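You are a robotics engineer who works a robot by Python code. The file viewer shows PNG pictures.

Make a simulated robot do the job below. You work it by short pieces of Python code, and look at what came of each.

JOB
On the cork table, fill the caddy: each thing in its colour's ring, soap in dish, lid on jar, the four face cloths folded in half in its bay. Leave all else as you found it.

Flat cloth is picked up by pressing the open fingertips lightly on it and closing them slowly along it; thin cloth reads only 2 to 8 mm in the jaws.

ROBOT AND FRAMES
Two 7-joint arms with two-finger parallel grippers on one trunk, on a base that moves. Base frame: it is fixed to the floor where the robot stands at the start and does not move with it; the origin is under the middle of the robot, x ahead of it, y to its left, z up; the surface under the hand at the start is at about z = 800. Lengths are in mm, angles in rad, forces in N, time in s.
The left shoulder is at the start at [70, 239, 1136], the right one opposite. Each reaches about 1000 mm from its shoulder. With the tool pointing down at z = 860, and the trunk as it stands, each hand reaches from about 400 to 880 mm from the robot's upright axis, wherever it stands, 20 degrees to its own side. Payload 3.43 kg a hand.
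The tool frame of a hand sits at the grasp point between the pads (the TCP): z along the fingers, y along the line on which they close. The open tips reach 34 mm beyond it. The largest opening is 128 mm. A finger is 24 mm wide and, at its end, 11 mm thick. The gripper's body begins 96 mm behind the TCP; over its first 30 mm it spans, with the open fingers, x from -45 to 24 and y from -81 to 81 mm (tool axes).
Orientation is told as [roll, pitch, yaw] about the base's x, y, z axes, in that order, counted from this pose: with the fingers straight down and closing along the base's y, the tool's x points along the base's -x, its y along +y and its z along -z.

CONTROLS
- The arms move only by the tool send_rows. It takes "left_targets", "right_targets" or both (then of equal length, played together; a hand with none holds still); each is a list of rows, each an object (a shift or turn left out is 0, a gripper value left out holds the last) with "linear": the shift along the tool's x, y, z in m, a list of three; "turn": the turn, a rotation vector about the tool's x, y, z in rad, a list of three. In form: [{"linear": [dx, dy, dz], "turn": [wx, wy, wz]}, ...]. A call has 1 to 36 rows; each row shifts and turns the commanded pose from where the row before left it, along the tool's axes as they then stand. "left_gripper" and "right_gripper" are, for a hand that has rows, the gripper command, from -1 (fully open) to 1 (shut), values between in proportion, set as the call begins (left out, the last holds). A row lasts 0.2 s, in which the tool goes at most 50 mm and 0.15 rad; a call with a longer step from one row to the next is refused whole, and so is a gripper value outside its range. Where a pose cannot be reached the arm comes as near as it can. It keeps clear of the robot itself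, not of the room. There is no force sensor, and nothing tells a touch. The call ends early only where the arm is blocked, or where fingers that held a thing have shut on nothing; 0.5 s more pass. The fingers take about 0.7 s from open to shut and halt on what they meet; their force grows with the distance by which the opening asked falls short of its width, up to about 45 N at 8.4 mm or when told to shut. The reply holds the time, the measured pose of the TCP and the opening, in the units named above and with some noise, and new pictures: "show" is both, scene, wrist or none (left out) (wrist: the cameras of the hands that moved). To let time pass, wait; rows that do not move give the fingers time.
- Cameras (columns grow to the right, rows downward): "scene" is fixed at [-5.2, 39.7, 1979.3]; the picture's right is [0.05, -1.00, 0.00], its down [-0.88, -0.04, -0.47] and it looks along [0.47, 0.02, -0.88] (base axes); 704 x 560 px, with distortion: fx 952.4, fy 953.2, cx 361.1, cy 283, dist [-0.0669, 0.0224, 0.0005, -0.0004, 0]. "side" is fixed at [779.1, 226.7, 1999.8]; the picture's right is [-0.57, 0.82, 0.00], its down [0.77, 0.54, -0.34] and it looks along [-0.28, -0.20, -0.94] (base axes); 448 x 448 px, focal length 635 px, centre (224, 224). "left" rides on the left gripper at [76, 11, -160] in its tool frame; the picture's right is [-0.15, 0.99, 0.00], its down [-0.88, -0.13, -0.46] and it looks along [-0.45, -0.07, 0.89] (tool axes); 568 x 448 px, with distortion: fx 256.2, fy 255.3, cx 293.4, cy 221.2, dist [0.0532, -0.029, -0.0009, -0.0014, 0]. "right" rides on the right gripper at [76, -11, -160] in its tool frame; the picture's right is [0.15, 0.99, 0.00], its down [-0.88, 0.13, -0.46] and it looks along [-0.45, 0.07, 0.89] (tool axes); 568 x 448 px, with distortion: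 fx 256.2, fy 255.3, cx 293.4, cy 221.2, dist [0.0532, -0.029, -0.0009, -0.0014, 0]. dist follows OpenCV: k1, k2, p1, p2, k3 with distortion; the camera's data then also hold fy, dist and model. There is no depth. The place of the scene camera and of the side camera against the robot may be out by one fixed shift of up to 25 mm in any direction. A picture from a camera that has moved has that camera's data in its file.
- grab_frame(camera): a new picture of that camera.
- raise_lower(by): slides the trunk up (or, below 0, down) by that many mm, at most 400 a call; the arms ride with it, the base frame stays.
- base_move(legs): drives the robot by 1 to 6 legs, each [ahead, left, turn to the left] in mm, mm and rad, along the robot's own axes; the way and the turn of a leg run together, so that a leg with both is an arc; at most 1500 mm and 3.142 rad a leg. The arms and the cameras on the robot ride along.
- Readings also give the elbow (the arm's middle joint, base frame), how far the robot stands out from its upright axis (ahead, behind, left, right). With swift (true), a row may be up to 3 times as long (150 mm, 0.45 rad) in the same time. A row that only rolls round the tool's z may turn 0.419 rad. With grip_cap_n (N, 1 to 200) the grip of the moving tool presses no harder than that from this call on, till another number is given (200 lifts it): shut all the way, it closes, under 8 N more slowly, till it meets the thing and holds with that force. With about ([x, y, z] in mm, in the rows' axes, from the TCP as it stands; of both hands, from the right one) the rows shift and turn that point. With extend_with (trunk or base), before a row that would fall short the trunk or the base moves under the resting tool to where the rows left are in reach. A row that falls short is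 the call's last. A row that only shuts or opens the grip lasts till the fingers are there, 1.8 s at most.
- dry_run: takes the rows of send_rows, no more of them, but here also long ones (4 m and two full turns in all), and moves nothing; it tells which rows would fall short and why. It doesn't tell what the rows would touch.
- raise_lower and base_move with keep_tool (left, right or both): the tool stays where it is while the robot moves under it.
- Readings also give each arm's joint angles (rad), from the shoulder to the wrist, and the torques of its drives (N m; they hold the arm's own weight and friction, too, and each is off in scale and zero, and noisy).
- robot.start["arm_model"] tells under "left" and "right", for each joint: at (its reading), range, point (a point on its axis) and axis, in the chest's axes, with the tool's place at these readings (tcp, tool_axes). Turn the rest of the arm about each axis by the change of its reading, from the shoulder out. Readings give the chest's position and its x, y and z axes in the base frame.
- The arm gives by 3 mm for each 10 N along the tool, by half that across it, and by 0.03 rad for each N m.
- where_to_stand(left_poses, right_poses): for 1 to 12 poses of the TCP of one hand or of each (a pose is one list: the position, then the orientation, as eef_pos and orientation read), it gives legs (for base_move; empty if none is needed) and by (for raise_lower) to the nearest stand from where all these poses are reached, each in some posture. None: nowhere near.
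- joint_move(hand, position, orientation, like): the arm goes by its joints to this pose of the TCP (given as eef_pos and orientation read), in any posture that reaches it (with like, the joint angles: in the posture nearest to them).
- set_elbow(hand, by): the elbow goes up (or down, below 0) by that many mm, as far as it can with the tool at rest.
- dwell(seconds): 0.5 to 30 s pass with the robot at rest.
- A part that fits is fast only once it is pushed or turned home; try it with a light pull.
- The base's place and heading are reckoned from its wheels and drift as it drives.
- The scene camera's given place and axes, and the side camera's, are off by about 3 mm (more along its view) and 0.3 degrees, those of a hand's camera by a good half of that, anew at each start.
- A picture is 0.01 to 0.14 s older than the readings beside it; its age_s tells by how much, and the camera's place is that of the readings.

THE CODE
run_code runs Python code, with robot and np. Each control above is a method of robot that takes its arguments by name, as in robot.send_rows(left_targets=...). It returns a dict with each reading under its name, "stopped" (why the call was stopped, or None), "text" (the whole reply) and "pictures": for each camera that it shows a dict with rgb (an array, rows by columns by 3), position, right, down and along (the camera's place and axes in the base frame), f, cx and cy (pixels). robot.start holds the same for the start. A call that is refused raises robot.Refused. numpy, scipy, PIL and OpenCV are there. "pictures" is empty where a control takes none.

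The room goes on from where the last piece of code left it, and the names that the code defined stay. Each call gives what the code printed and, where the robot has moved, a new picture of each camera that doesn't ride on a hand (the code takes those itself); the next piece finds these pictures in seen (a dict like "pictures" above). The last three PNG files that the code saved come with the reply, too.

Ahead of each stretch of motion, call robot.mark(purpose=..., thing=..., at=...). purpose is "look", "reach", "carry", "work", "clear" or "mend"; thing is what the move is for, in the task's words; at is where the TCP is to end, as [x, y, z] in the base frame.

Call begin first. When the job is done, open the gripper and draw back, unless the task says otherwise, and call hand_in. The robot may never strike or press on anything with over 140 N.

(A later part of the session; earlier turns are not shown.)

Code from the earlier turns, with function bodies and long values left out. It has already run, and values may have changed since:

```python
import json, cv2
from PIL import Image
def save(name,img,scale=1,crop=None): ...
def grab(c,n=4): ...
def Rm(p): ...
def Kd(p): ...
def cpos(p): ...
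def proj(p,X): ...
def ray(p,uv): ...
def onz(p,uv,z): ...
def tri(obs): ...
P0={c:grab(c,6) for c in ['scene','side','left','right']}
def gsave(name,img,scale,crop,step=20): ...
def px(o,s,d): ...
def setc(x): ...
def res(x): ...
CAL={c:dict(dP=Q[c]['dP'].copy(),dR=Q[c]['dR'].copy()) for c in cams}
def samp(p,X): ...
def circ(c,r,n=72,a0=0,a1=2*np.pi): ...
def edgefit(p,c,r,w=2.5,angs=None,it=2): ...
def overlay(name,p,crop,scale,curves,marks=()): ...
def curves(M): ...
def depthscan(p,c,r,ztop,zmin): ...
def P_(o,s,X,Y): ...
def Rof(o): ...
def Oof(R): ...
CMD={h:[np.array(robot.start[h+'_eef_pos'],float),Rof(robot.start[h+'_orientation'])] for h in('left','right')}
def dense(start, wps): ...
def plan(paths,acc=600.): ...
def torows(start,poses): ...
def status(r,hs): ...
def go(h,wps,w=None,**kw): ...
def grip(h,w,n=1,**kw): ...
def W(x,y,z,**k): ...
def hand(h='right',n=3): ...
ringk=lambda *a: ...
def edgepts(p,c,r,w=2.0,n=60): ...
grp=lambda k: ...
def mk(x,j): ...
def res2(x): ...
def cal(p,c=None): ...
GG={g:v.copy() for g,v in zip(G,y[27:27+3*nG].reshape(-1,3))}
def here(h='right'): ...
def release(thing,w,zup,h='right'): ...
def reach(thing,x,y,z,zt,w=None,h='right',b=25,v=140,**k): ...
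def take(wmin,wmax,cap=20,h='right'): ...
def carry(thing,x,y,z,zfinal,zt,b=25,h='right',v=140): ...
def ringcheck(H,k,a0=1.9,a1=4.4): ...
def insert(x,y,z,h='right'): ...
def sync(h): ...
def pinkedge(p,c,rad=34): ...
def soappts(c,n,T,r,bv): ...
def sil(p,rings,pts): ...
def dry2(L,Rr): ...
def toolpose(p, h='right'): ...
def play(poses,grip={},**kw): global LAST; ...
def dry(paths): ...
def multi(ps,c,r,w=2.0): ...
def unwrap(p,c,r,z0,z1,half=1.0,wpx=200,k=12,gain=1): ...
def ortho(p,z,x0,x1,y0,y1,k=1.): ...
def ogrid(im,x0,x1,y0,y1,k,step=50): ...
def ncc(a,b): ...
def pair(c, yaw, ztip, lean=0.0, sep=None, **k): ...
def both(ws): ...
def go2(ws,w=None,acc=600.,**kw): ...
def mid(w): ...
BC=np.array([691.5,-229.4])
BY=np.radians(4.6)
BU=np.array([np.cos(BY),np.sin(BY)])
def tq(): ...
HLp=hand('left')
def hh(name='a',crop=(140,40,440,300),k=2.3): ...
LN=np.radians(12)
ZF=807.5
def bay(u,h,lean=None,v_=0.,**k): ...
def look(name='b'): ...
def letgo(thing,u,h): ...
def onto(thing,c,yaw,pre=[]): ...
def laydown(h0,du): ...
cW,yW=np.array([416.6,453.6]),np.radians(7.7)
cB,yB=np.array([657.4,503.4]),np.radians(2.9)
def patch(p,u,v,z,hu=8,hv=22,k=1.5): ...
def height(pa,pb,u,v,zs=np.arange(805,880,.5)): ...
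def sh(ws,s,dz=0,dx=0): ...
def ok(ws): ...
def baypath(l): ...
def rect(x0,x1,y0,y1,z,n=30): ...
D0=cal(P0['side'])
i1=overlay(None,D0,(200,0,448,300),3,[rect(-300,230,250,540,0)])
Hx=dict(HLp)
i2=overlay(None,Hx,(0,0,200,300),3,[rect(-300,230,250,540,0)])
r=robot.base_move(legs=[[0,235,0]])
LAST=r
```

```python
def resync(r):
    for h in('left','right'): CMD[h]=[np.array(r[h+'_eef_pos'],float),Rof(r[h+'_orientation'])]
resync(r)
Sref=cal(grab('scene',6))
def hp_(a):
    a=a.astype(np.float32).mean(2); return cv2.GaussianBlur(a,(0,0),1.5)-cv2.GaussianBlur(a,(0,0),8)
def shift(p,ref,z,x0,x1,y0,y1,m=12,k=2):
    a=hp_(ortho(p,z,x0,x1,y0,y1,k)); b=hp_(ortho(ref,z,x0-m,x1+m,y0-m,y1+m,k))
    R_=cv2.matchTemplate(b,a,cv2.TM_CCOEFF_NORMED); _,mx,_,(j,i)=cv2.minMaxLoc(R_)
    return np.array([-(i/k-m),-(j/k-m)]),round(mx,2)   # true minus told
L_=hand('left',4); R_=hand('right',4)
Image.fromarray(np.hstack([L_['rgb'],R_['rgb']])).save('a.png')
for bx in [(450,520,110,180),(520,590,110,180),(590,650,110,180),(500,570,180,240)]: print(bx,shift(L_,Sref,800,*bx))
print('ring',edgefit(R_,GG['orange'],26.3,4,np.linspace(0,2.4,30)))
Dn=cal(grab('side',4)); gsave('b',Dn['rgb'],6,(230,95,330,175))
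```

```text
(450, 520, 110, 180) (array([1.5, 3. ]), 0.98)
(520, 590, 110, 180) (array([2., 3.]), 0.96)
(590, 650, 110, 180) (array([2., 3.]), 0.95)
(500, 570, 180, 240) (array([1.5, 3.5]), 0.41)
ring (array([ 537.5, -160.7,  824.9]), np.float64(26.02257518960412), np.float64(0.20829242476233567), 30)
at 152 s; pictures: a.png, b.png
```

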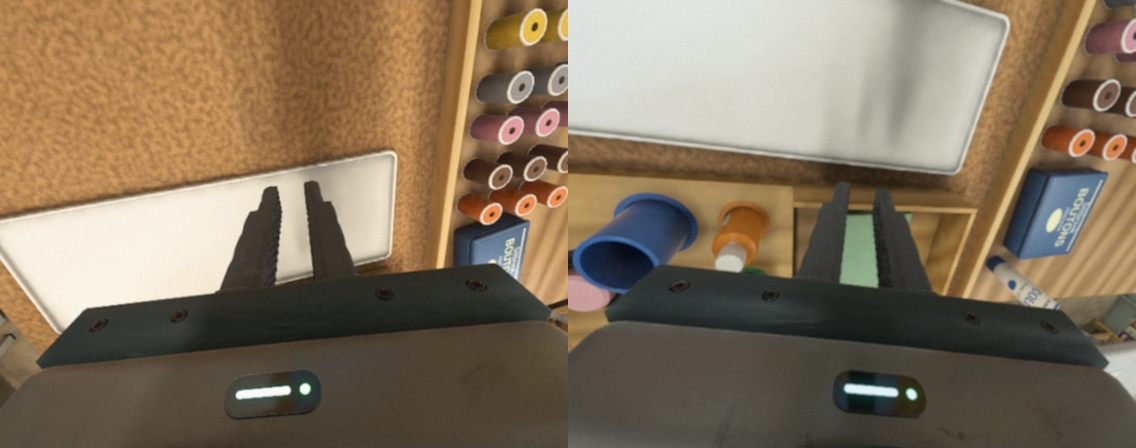

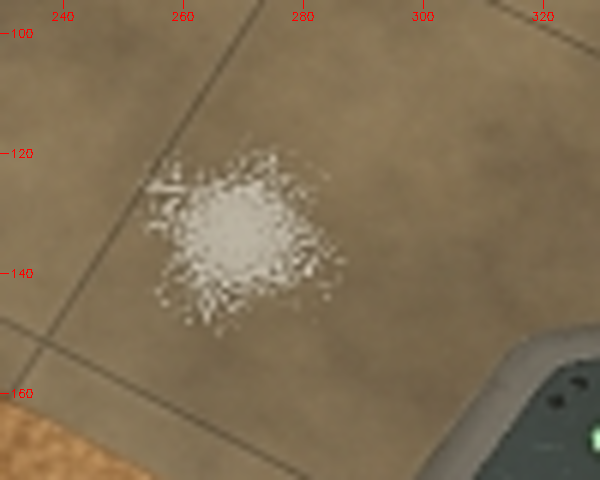

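```python
l0=dict(P0['left']); l0['dR']=CAL['left']['dR']; l0['dP']=CAL['left']['dP']
cs=onz(l0,[P_((0,0),2.5,*q) for q in [(877,129),(905,520),(1263,457),(1330,27)]],804); print(cs,cs.mean(0))
DR=np.array([1.9,3.0])
onto('blue face cloth',cB-DR,yB)
L_,R_=hh()
```

```text
[[553.3 393.6 804. ]
 [767.3 403.6 804. ]
 [756.4 618.4 804. ]
 [542.5 604.8 804. ]] [654.9 505.1 804. ]
every row is in reach
left t 156.4 pos [650.9, 584.0, 838.2] err [-0.4  1.2  1.7] ori [0.002, 0.0, -1.518] w 49.9 stopped None
right t 156.4 pos [659.5, 419.1, 838.5] err [-0.2  1.1  2. ] ori [0.002, 0.0, -1.518] w 49.9 stopped None
[19.97, -1.23, 8.44, 2.88, 0.04, 0.18, 0.01] [27.78, -3.44, 6.53, 1.3, -0.51, -0.03, -0.12]
at 156 s; pictures: scene, side, a.png
```

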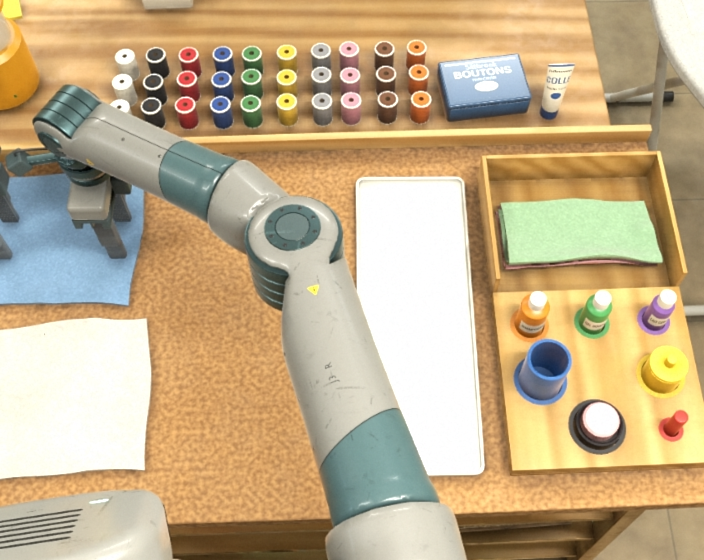

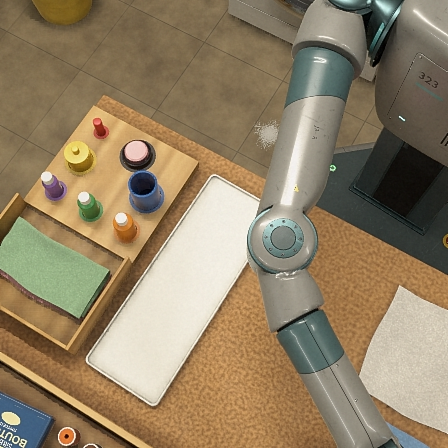

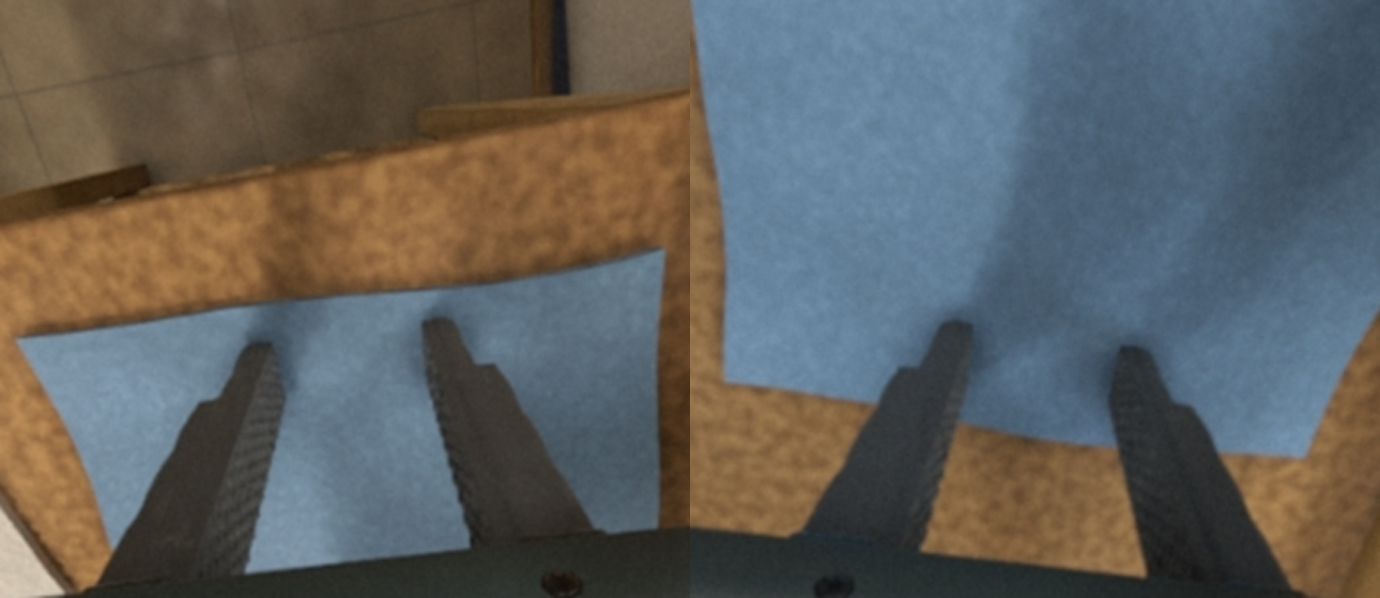

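```python
def pinch(thing):
    robot.mark(purpose='work',thing=thing,at=here().round().tolist())
    grip(['left','right'],0,1,grip_cap_n=20); tq()
    assert 3<LAST['left_width']<9 and 3<LAST['right_width']<9
pinch('blue face cloth')
L_,R_=hh()
L2=np.radians(22)
ws=[pair(cB-DR,yB,975,b=60,v=150),pair((690,190),BY,1003,np.radians(15),v=210)]
d=dry(both(ws)); print(d); assert 'every row' in d
robot.mark(purpose='carry',thing='blue face cloth',at=bay(-45,38)[1]['p'].round().tolist())
go2(ws,acc=350)
r=robot.base_move(legs=[[0,-150,0]]); LAST=r; resync(r); print(r['robot x, y, heading'],r['stopped'],r['left_width'],r['right_width'],r['left_eef_pos'],r['right_eef_pos'],r['left_orientation'],r['right_orientation'])
L_=hand('left',4); R_=hand('right',4)
Image.fromarray(np.hstack([L_['rgb'],R_['rgb']])).save('b.png')
for bx in [(450,520,110,180),(520,590,110,180),(590,650,160,230),(500,570,180,240)]: print(bx,shift(L_,Sref,800,*bx))
print('ring',edgefit(R_,GG['orange'],26.3,4,np.linspace(0,2.4,30)))
```

```text
left t 160.0 pos [650.9, 583.6, 838.1] err [-0.4  0.8  1.6] ori [-0.002, -0.005, -1.517] w 5.1 stopped None
right t 160.0 pos [659.0, 419.5, 838.3] err [-0.7  1.5  1.8] ori [0.004, 0.0, -1.518] w 5.1 stopped None
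[20.22, 0.02, 9.21, 1.72, -0.33, 0.15, -0.08] [27.64, -2.59, 6.75, 1.04, -0.79, -0.09, -0.1]
every row is in reach
left t 163.9 pos [674.4, 271.4, 1035.9] err [-0.2 -0.1  0.1] ori [0.258, 0.0, -1.492] w 5.1 stopped None
right t 163.9 pos [687.8, 106.9, 1036.1] err [-0.  -0.2  0.3] ori [0.262, -0.002, -1.492] w 4.8 stopped None
[-1.1, 84.6, -0.002] None 5.1 4.8 [673.6, 120.7, 1035.9] [686.6, -43.9, 1035.7] [0.262, 0.002, -1.494] [0.262, 0.0, -1.494]
(450, 520, 110, 180) (array([2. , 1.5]), 0.98)
(520, 590, 110, 180) (array([2. , 1.5]), 0.97)
(590, 650, 160, 230) (array([2. , 1.5]), 0.97)
(500, 570, 180, 240) (array([2., 2.]), 0.97)
ring (array([ 537.3, -159.9,  824.9]), np.float64(26.372648902704796), np.float64(0.2232902771723353), 30)
at 167 s; pictures: scene, side, a.png, b.png
```

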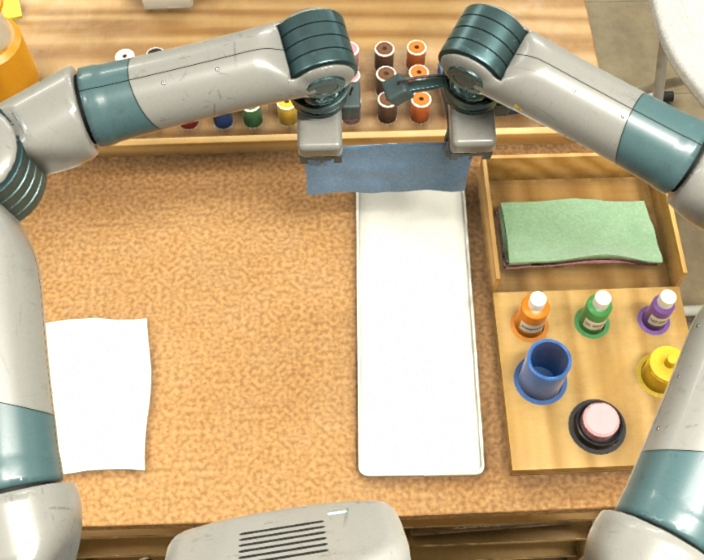

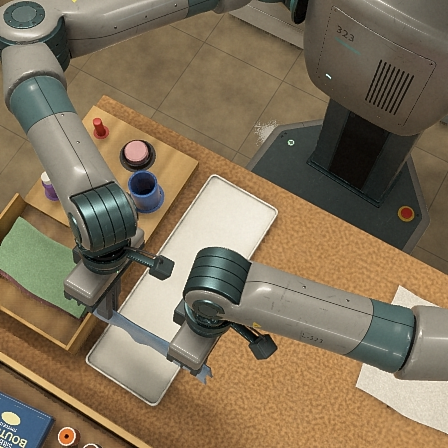

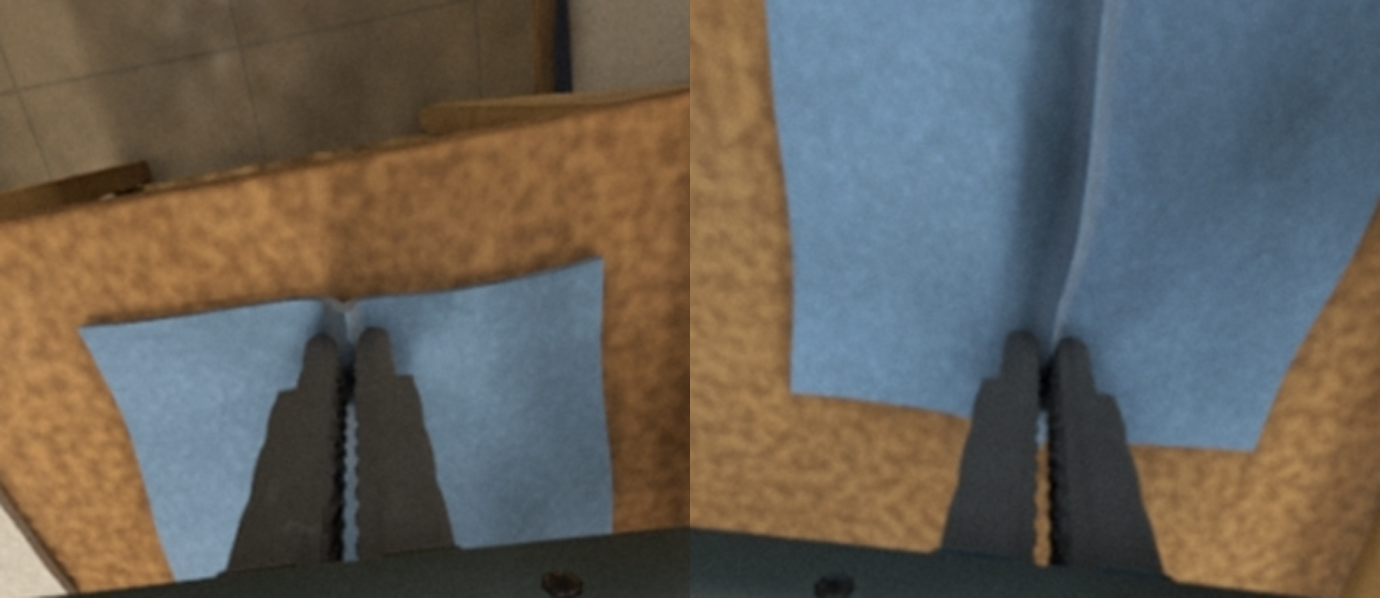

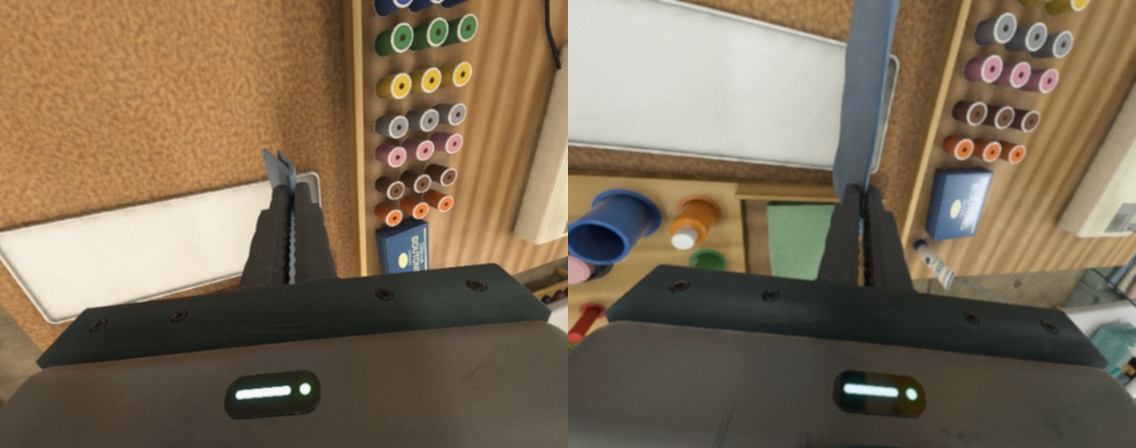

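```python
BC0=np.array([691.5,-229.4]); DR=np.array([2.1,2.1]); BC=BC0-DR
def lay2(hf,he,du): return [pair(BC+BU*(49+du),BY,max(1003,ZF+hf+150),L2,b=30,v=200),bay(49+du,104+hf,L2,b=14,v=130),bay(13+du,62+hf+2,(L2+LN)/2,b=25,v=80),bay(-22+du,(29+hf+he+18)/2+1,LN,b=15,v=70),bay(-43+du,he,v=55)]
ws=lay2(21.5,38,-1)
d=dry(both(ws)); print(d); assert 'every row' in d
robot.mark(purpose='carry',thing='blue face cloth',at=ws[-1][1]['p'].round().tolist())
go2(ws,acc=300); tq()
L_,R_=hh(crop=(140,40,500,300),k=1.9); S,D=look()
```

```text
every row is in reach
left t 171.3 pos [632.3, -152.8, 879.0] err [0.4 0.6 0.2] ori [0.211, 0.0, -1.492] w 4.8 stopped None
right t 171.3 pos [645.4, -316.9, 879.2] err [0.3 0.9 0.4] ori [0.211, 0.004, -1.489] w 4.8 stopped None
[24.4, -0.24, 8.3, 2.09, -0.09, -0.2, -0.03] [22.19, 0.49, 10.2, 1.93, -0.64, -0.12, -0.05]
at 171 s; pictures: scene, side, a.png, b.png
```

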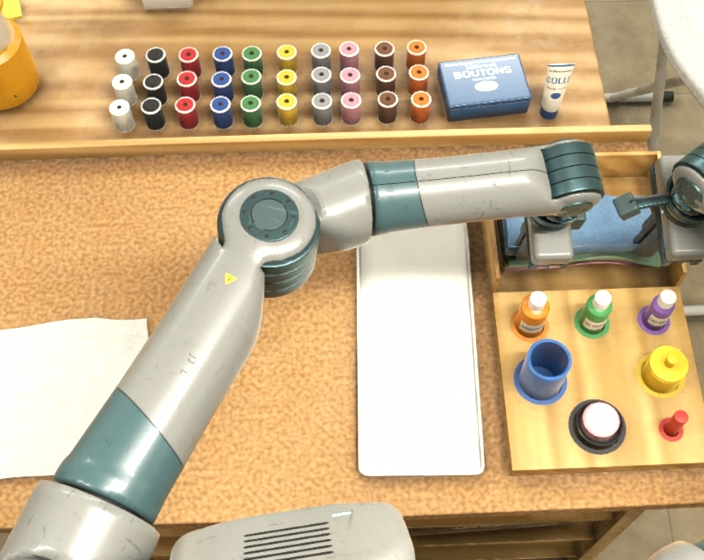

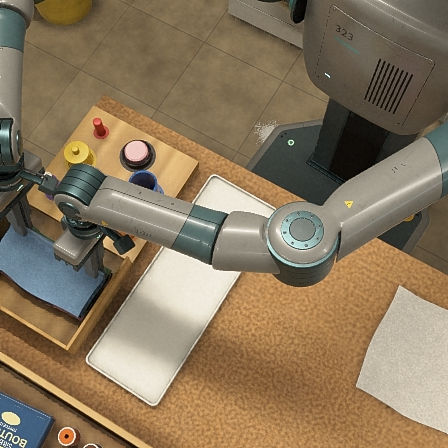

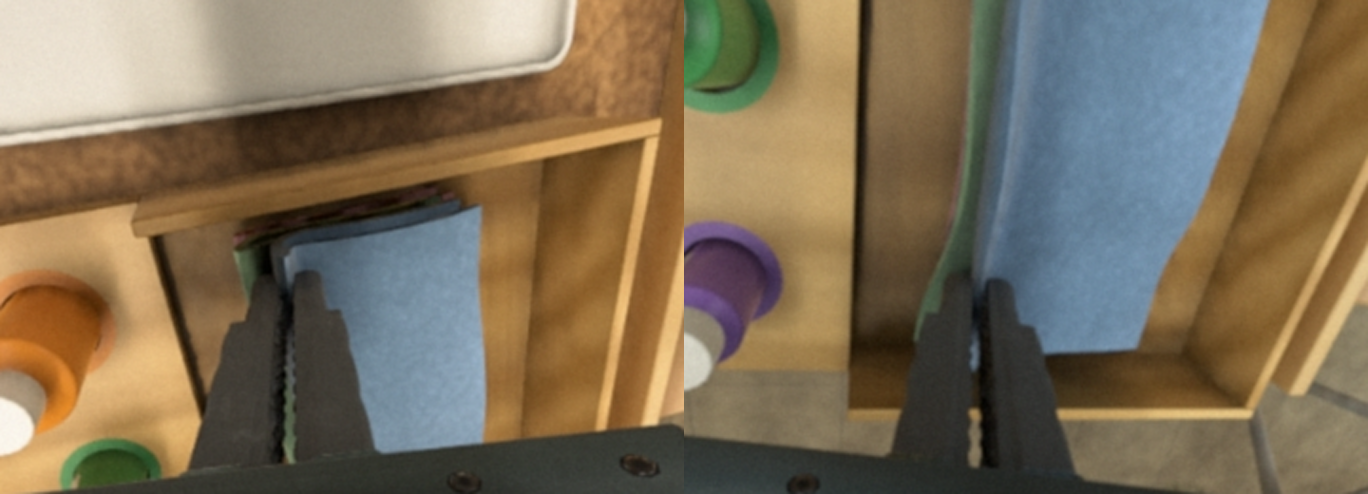

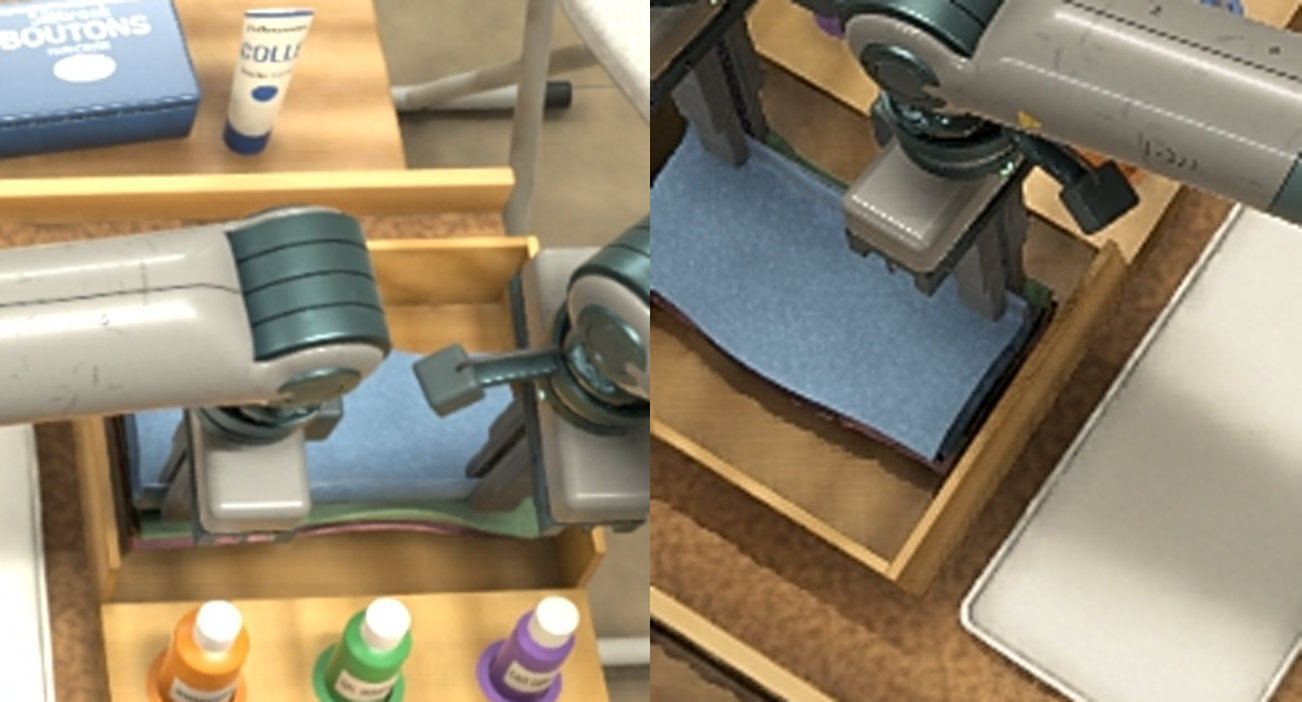

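```python
letgo('blue face cloth',-44,38)
L_,R_=hh('b',crop=(140,40,500,300),k=1.9); Lb,Rb_=L_,R_; S,D=look('c')
box=(280,560,310,600); Image.fromarray(ogrid(ortho(S,804,*box,3),*box,3,20)).save('d.png')
```

```text
left t 172.0 pos [632.4, -152.9, 878.6] err [ 0.5  0.5 -0.2] ori [0.209, 0.002, -1.492] w 19.8 stopped None
right t 172.0 pos [645.0, -316.9, 879.1] err [-0.1  0.9  0.3] ori [0.209, -0.002, -1.489] w 19.8 stopped None
left t 173.5 pos [616.2, -154.2, 953.9] err [0.3 0.4 0.1] ori [0.209, 0.002, -1.492] w 19.8 stopped None
right t 173.5 pos [629.3, -318.5, 953.6] err [ 0.1  0.6 -0.2] ori [0.209, 0.0, -1.489] w 19.8 stopped None
at 174 s; pictures: scene, side, b.png, c.png, d.png
```

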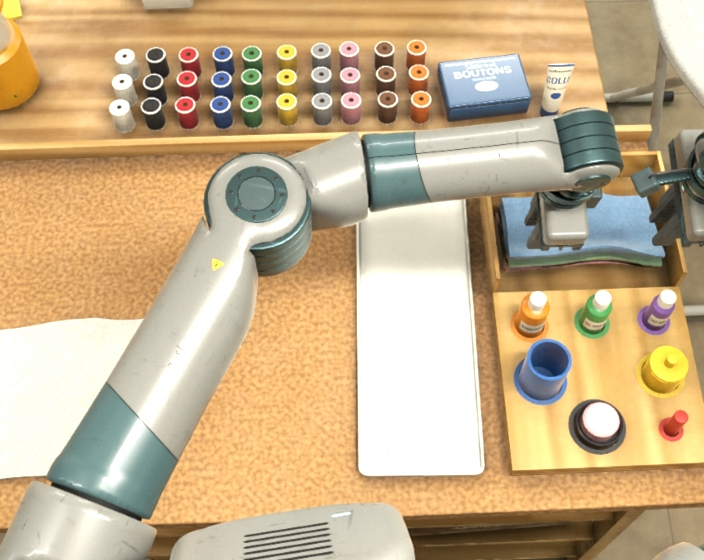

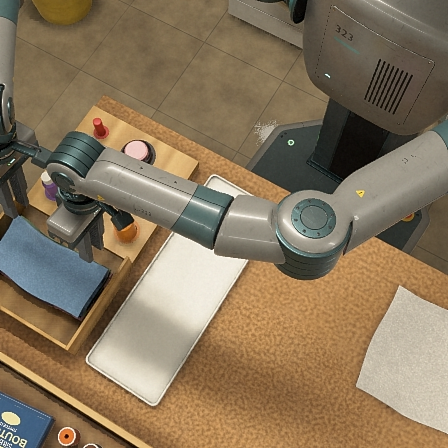

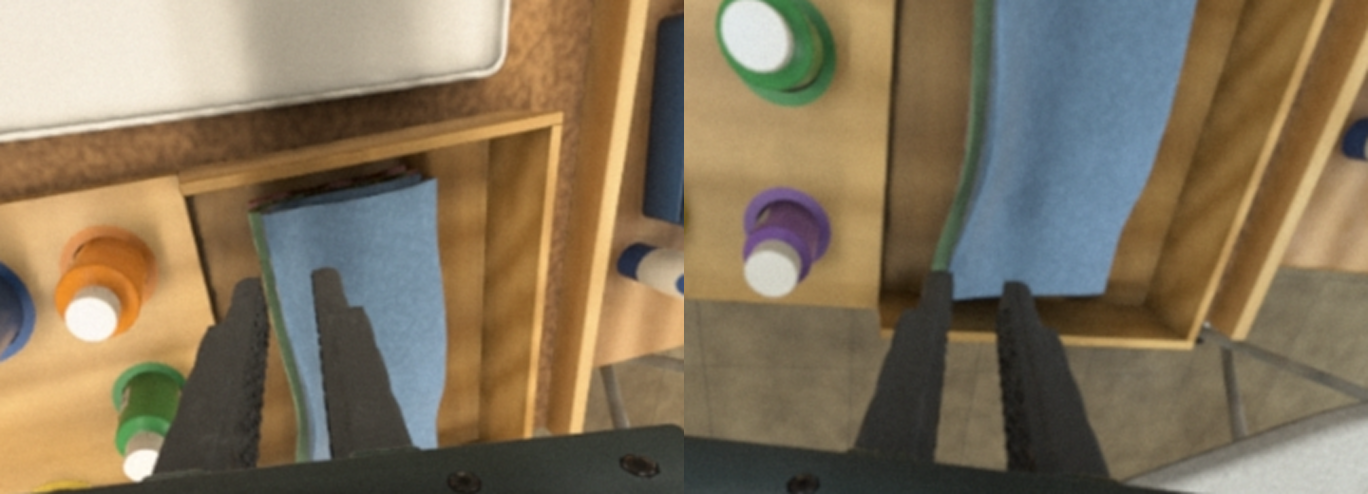

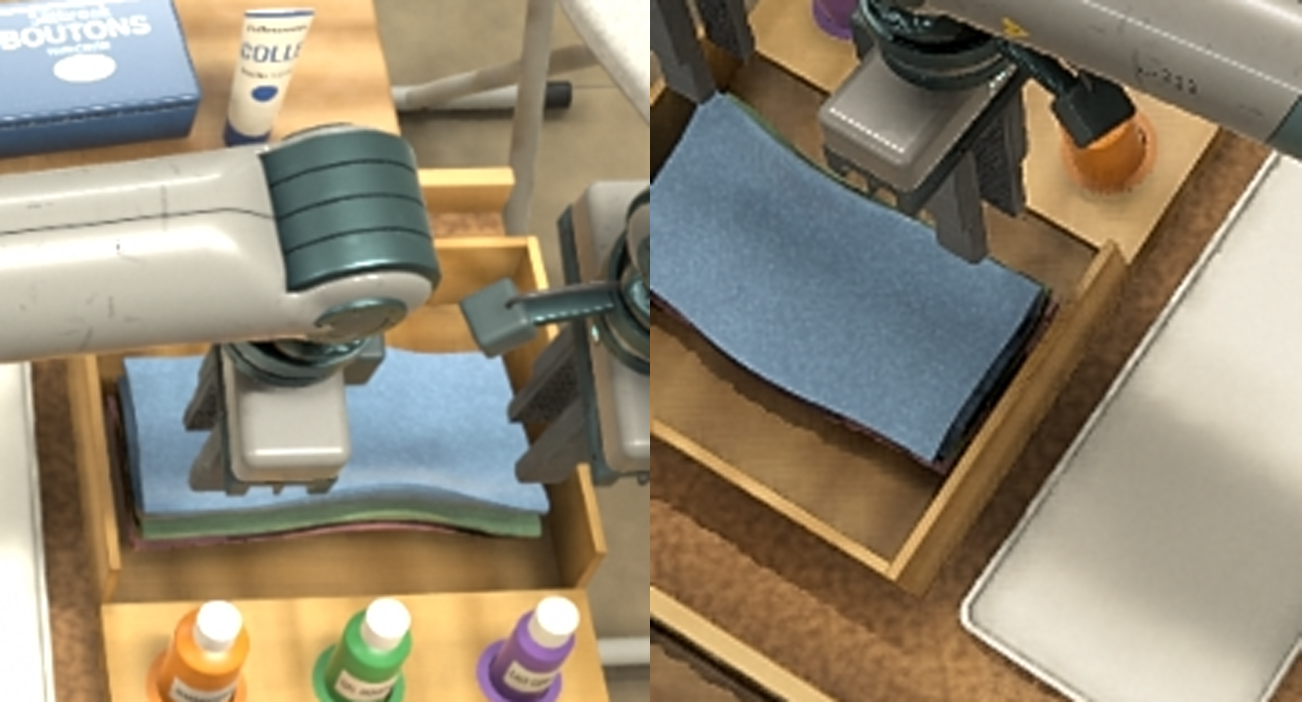

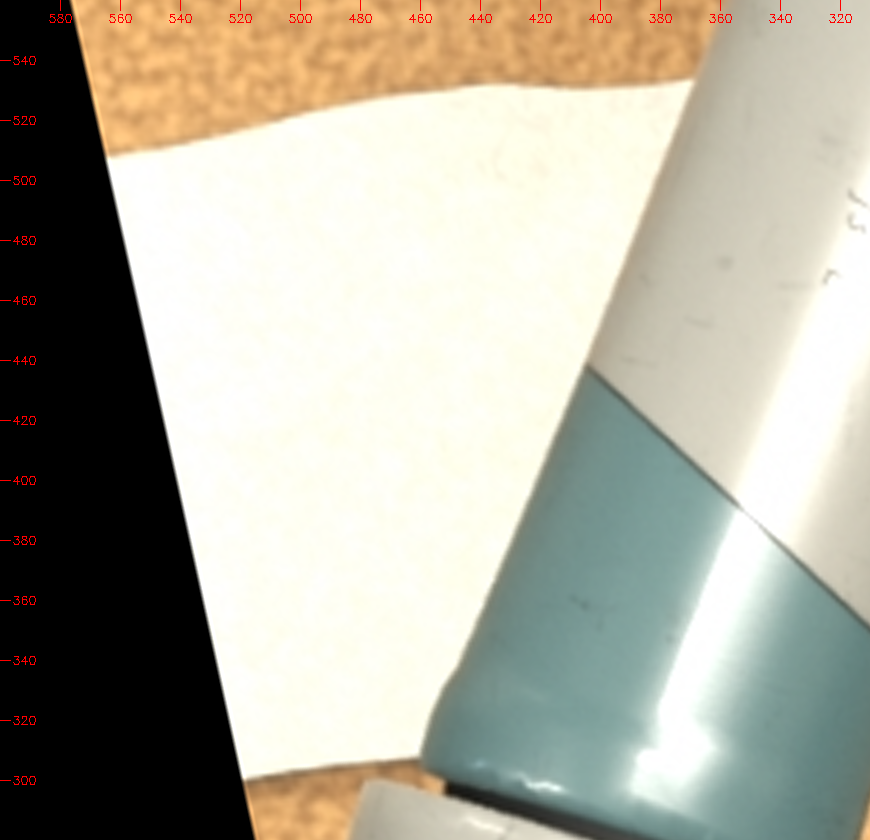

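```python
def tr(p): q=dict(p); q['dP']=q['dP']+np.r_[DR,0]; return q
print('FL',tri([(S,P_((454,60),2.6,125,358)),(D,P_((0,190),3.62,934-650,461)),(tr(Lb),P_((140,40),1.9,436,180))]))
print('NL',tri([(S,P_((454,60),2.6,146,514)),(D,P_((0,190),3.62,1040-650,286)),(tr(Lb),P_((140,40),1.9,262,215))]))
print('NR',tri([(S,P_((454,60),2.6,549,512)),(D,P_((0,190),3.62,717-650,94))]))
for z in (840,850,860,870): print(z,onz(S,P_((454,60),2.6,400,483),z)[0],onz(D,P_((0,190),3.62,830-650,181),z)[0],onz(tr(Rb_),P_((140,40),1.9,993-684,60),z)[0])
cWt=np.array([415.8,455.0])-DR
onto('white face cloth',cWt,yW,pre=[pair((612,20),BY,925,np.radians(8),b=90)])
L_,R_=hh()
```

```text
FL (array([ 727.5, -121.8,  843.6]), [array([-0.6,  0.2]), array([-0.9, -0.4]), array([-0.1, -0.8])])
NL (array([ 625.4, -129.9,  853.3]), [array([ 0. , -0.2]), array([0.2, 0.2]), array([-0.2,  0.5])])
NR (array([ 640.3, -343.9,  845.2]), [array([-1.4,  0.5]), array([-1. , -0.5])])
840 [ 658.2 -268.9  840. ] [ 642.3 -262.3  840. ] [ 642.8 -224.   840. ]
850 [ 652.3 -266.2  850. ] [ 643.4 -258.   850. ] [ 640.5 -224.7  850. ]
860 [ 646.4 -263.4  860. ] [ 644.5 -253.7  860. ] [ 638.2 -225.5  860. ]
870 [ 640.5 -260.6  870. ] [ 645.5 -249.4  870. ] [ 635.8 -226.2  870. ]
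every row is in reach
left t 178.5 pos [402.8, 537.3, 838.2] err [0.2 2.6 1.7] ori [-0.002, -0.002, -1.435] w 49.9 stopped None
right t 178.5 pos [424.0, 373.4, 838.3] err [-0.8  2.3  1.8] ori [0.002, -0.002, -1.435] w 49.9 stopped None
[6.47, 0.25, 6.54, 3.72, 0.14, 0.34, 0.05] [21.86, -3.2, 8.22, 2.04, -0.43, -0.14, -0.08]
at 179 s; pictures: scene, side, a.png
```

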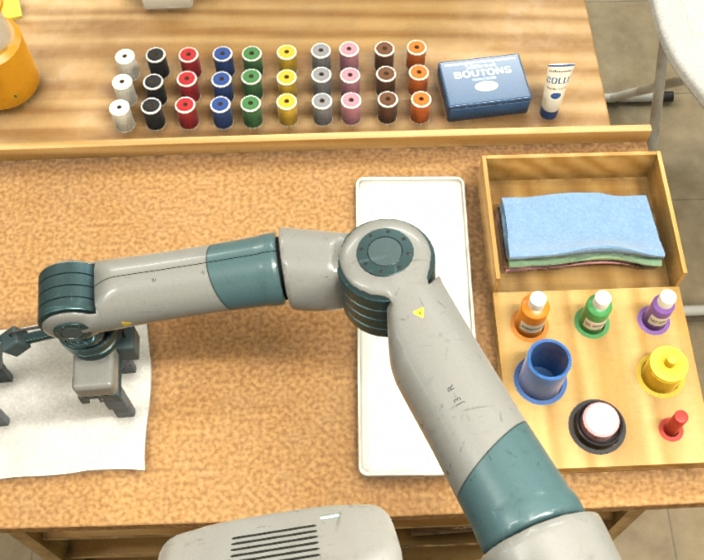

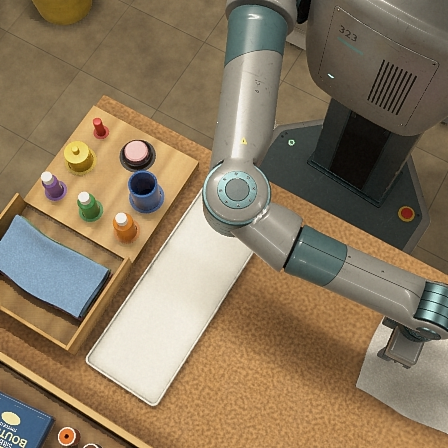

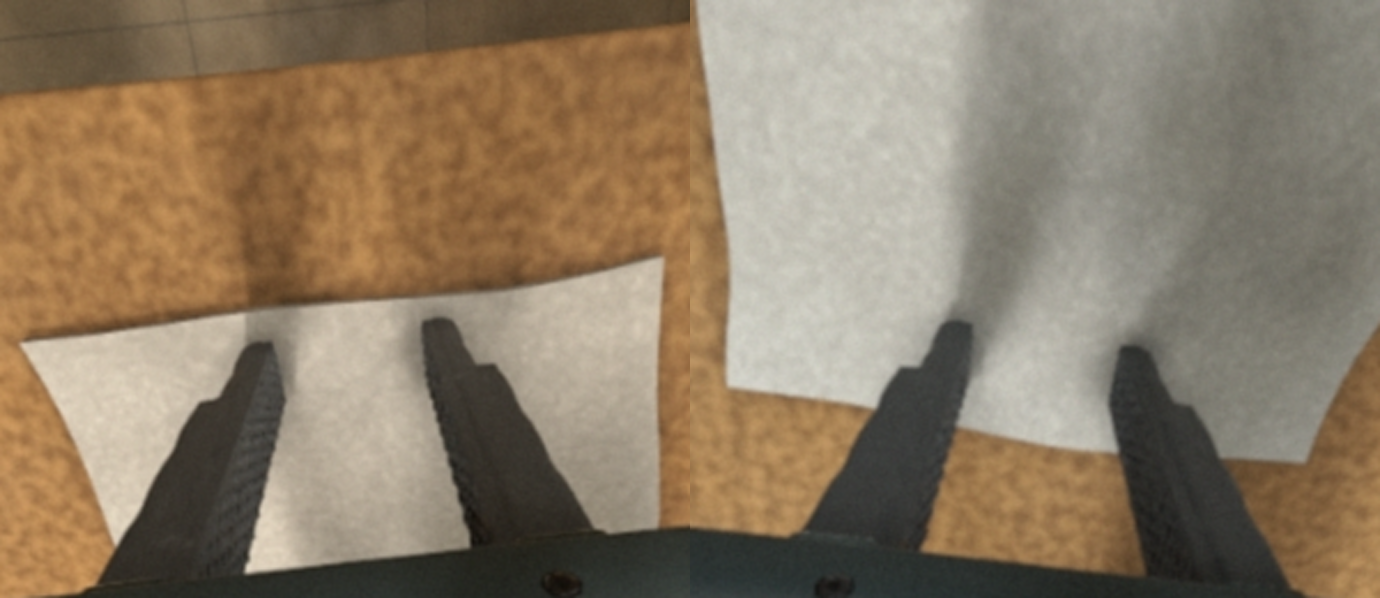

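```python
L2=np.radians(25)
ws=[pair(cWt+[15,-10],yW,985,np.radians(2),b=75,v=150)]+lay2(35,52,5)
d=dry(both(ws)); print(d); assert 'every row' in d
pinch('white face cloth')
L_,R_=hh('c')
robot.mark(purpose='carry',thing='white face cloth',at=ws[-1][1]['p'].round().tolist())
po=plan(both(ws),330); print(len(po['left']))
play(po); tq()
L_,R_=hh(crop=(140,40,500,300),k=1.9); S,D=look()
```

```text
every row is in reach
left t 181.4 pos [402.6, 536.8, 837.8] err [-0.   2.1  1.3] ori [0.0, -0.003, -1.436] w 4.5 stopped None
right t 181.4 pos [424.0, 373.4, 837.9] err [-0.8  2.3  1.4] ori [-0.003, 0.0, -1.435] w 4.5 stopped None
[6.07, 1.92, 7.86, 2.63, -0.24, 0.03, -0.05] [21.6, -3.5, 7.92, 2.21, -0.52, -0.05, -0.07]
38
left t 190.1 pos [638.2, -152.6, 894.1] err [0.3 0.3 1.3] ori [0.213, 0.002, -1.49] w 4.8 stopped None
right t 190.1 pos [651.7, -316.5, 893.7] err [0.6 0.8 0.9] ori [0.209, 0.0, -1.489] w 4.8 stopped None
[24.55, -0.1, 7.98, 2.2, -0.11, -0.2, -0.01] [22.82, -0.36, 10.59, 1.54, -0.58, -0.11, -0.1]
at 190 s; pictures: scene, side, c.png, a.png, b.png
```

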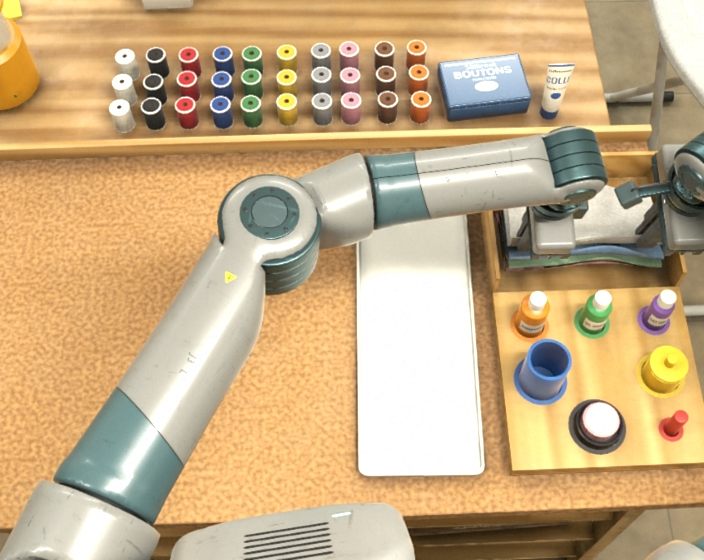

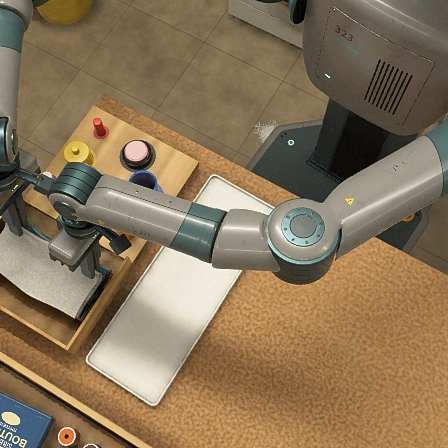

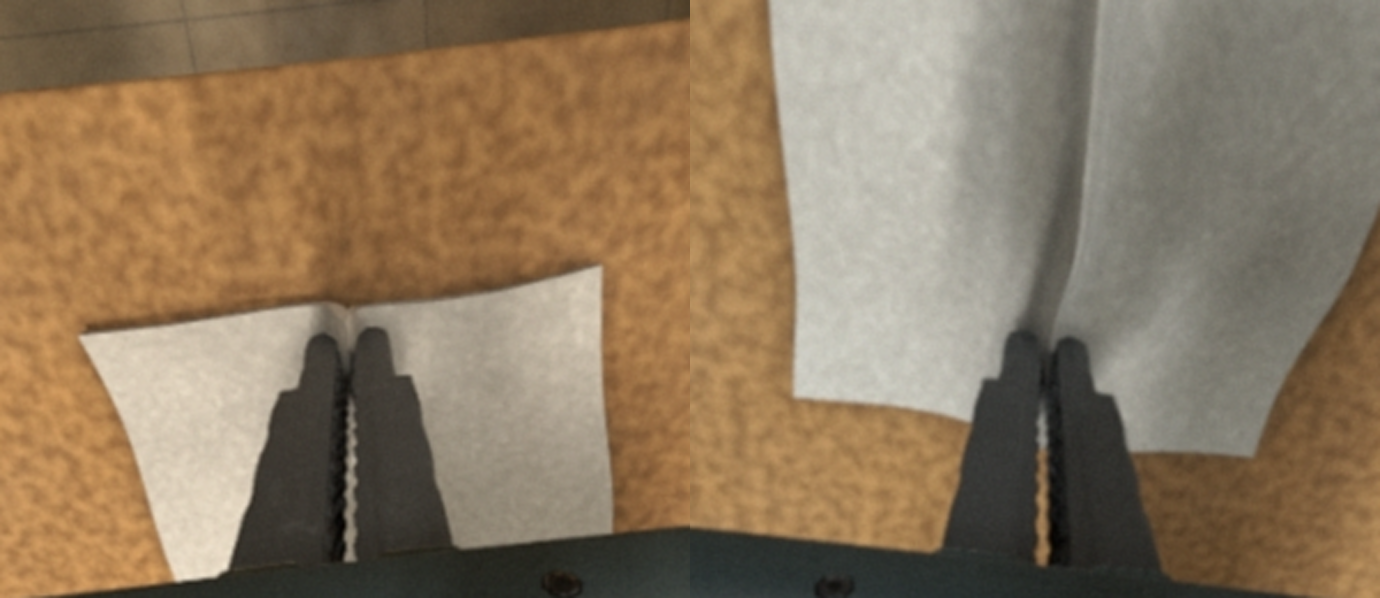

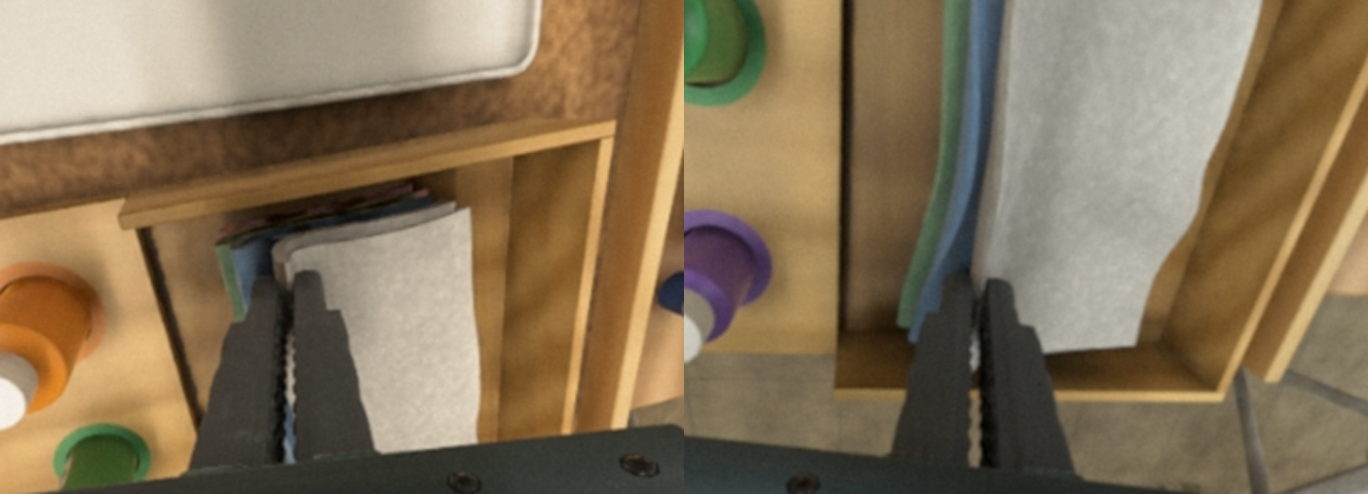

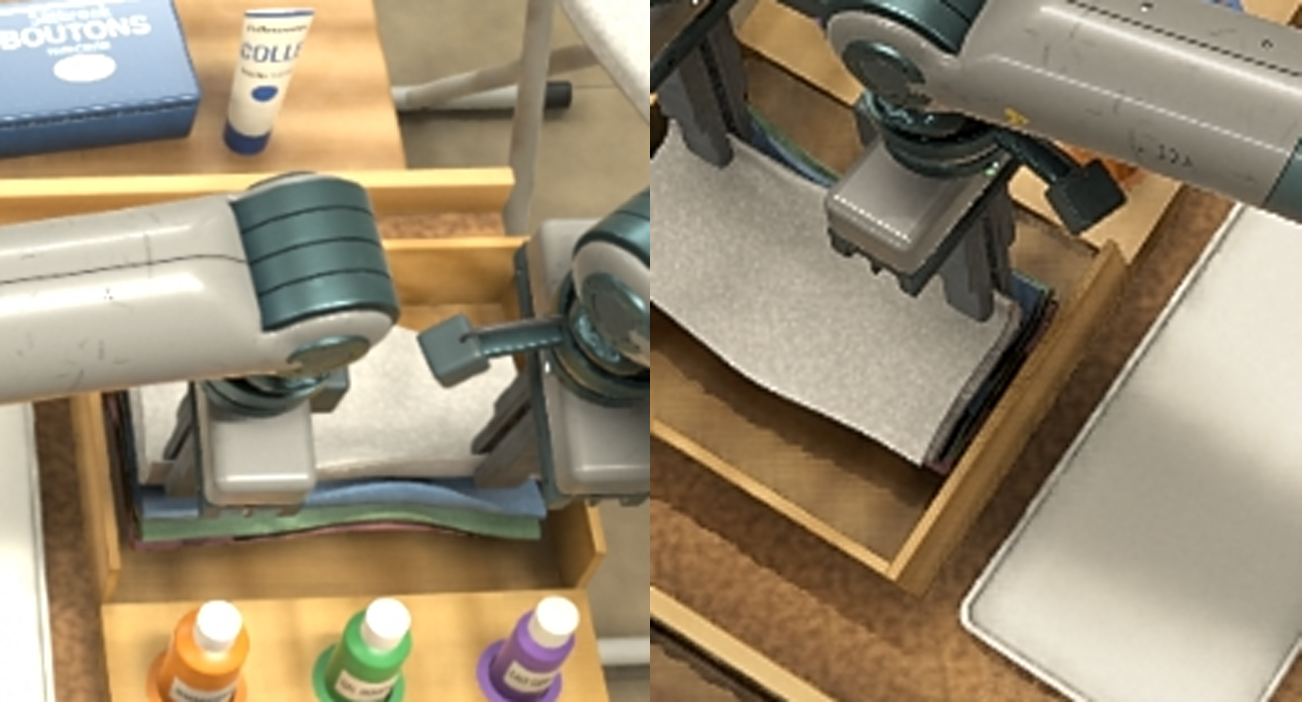

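```python
letgo('white face cloth',-38,52)
L_,R_=hh('a',crop=(140,20,500,300),k=1.9); S,D=look('b')
```

```text
left t 190.8 pos [638.3, -152.8, 893.7] err [0.4 0.1 0.9] ori [0.211, 0.003, -1.49] w 19.8 stopped None
right t 190.8 pos [651.6, -316.7, 894.1] err [0.5 0.6 1.3] ori [0.209, 0.0, -1.489] w 19.8 stopped None
left t 192.4 pos [622.2, -153.8, 968.8] err [0.3 0.4 1. ] ori [0.211, 0.002, -1.49] w 19.8 stopped None
right t 192.4 pos [635.6, -318.1, 968.3] err [0.5 0.5 0.5] ori [0.209, 0.0, -1.489] w 19.8 stopped None
at 192 s; pictures: scene, side, a.png, b.png
```

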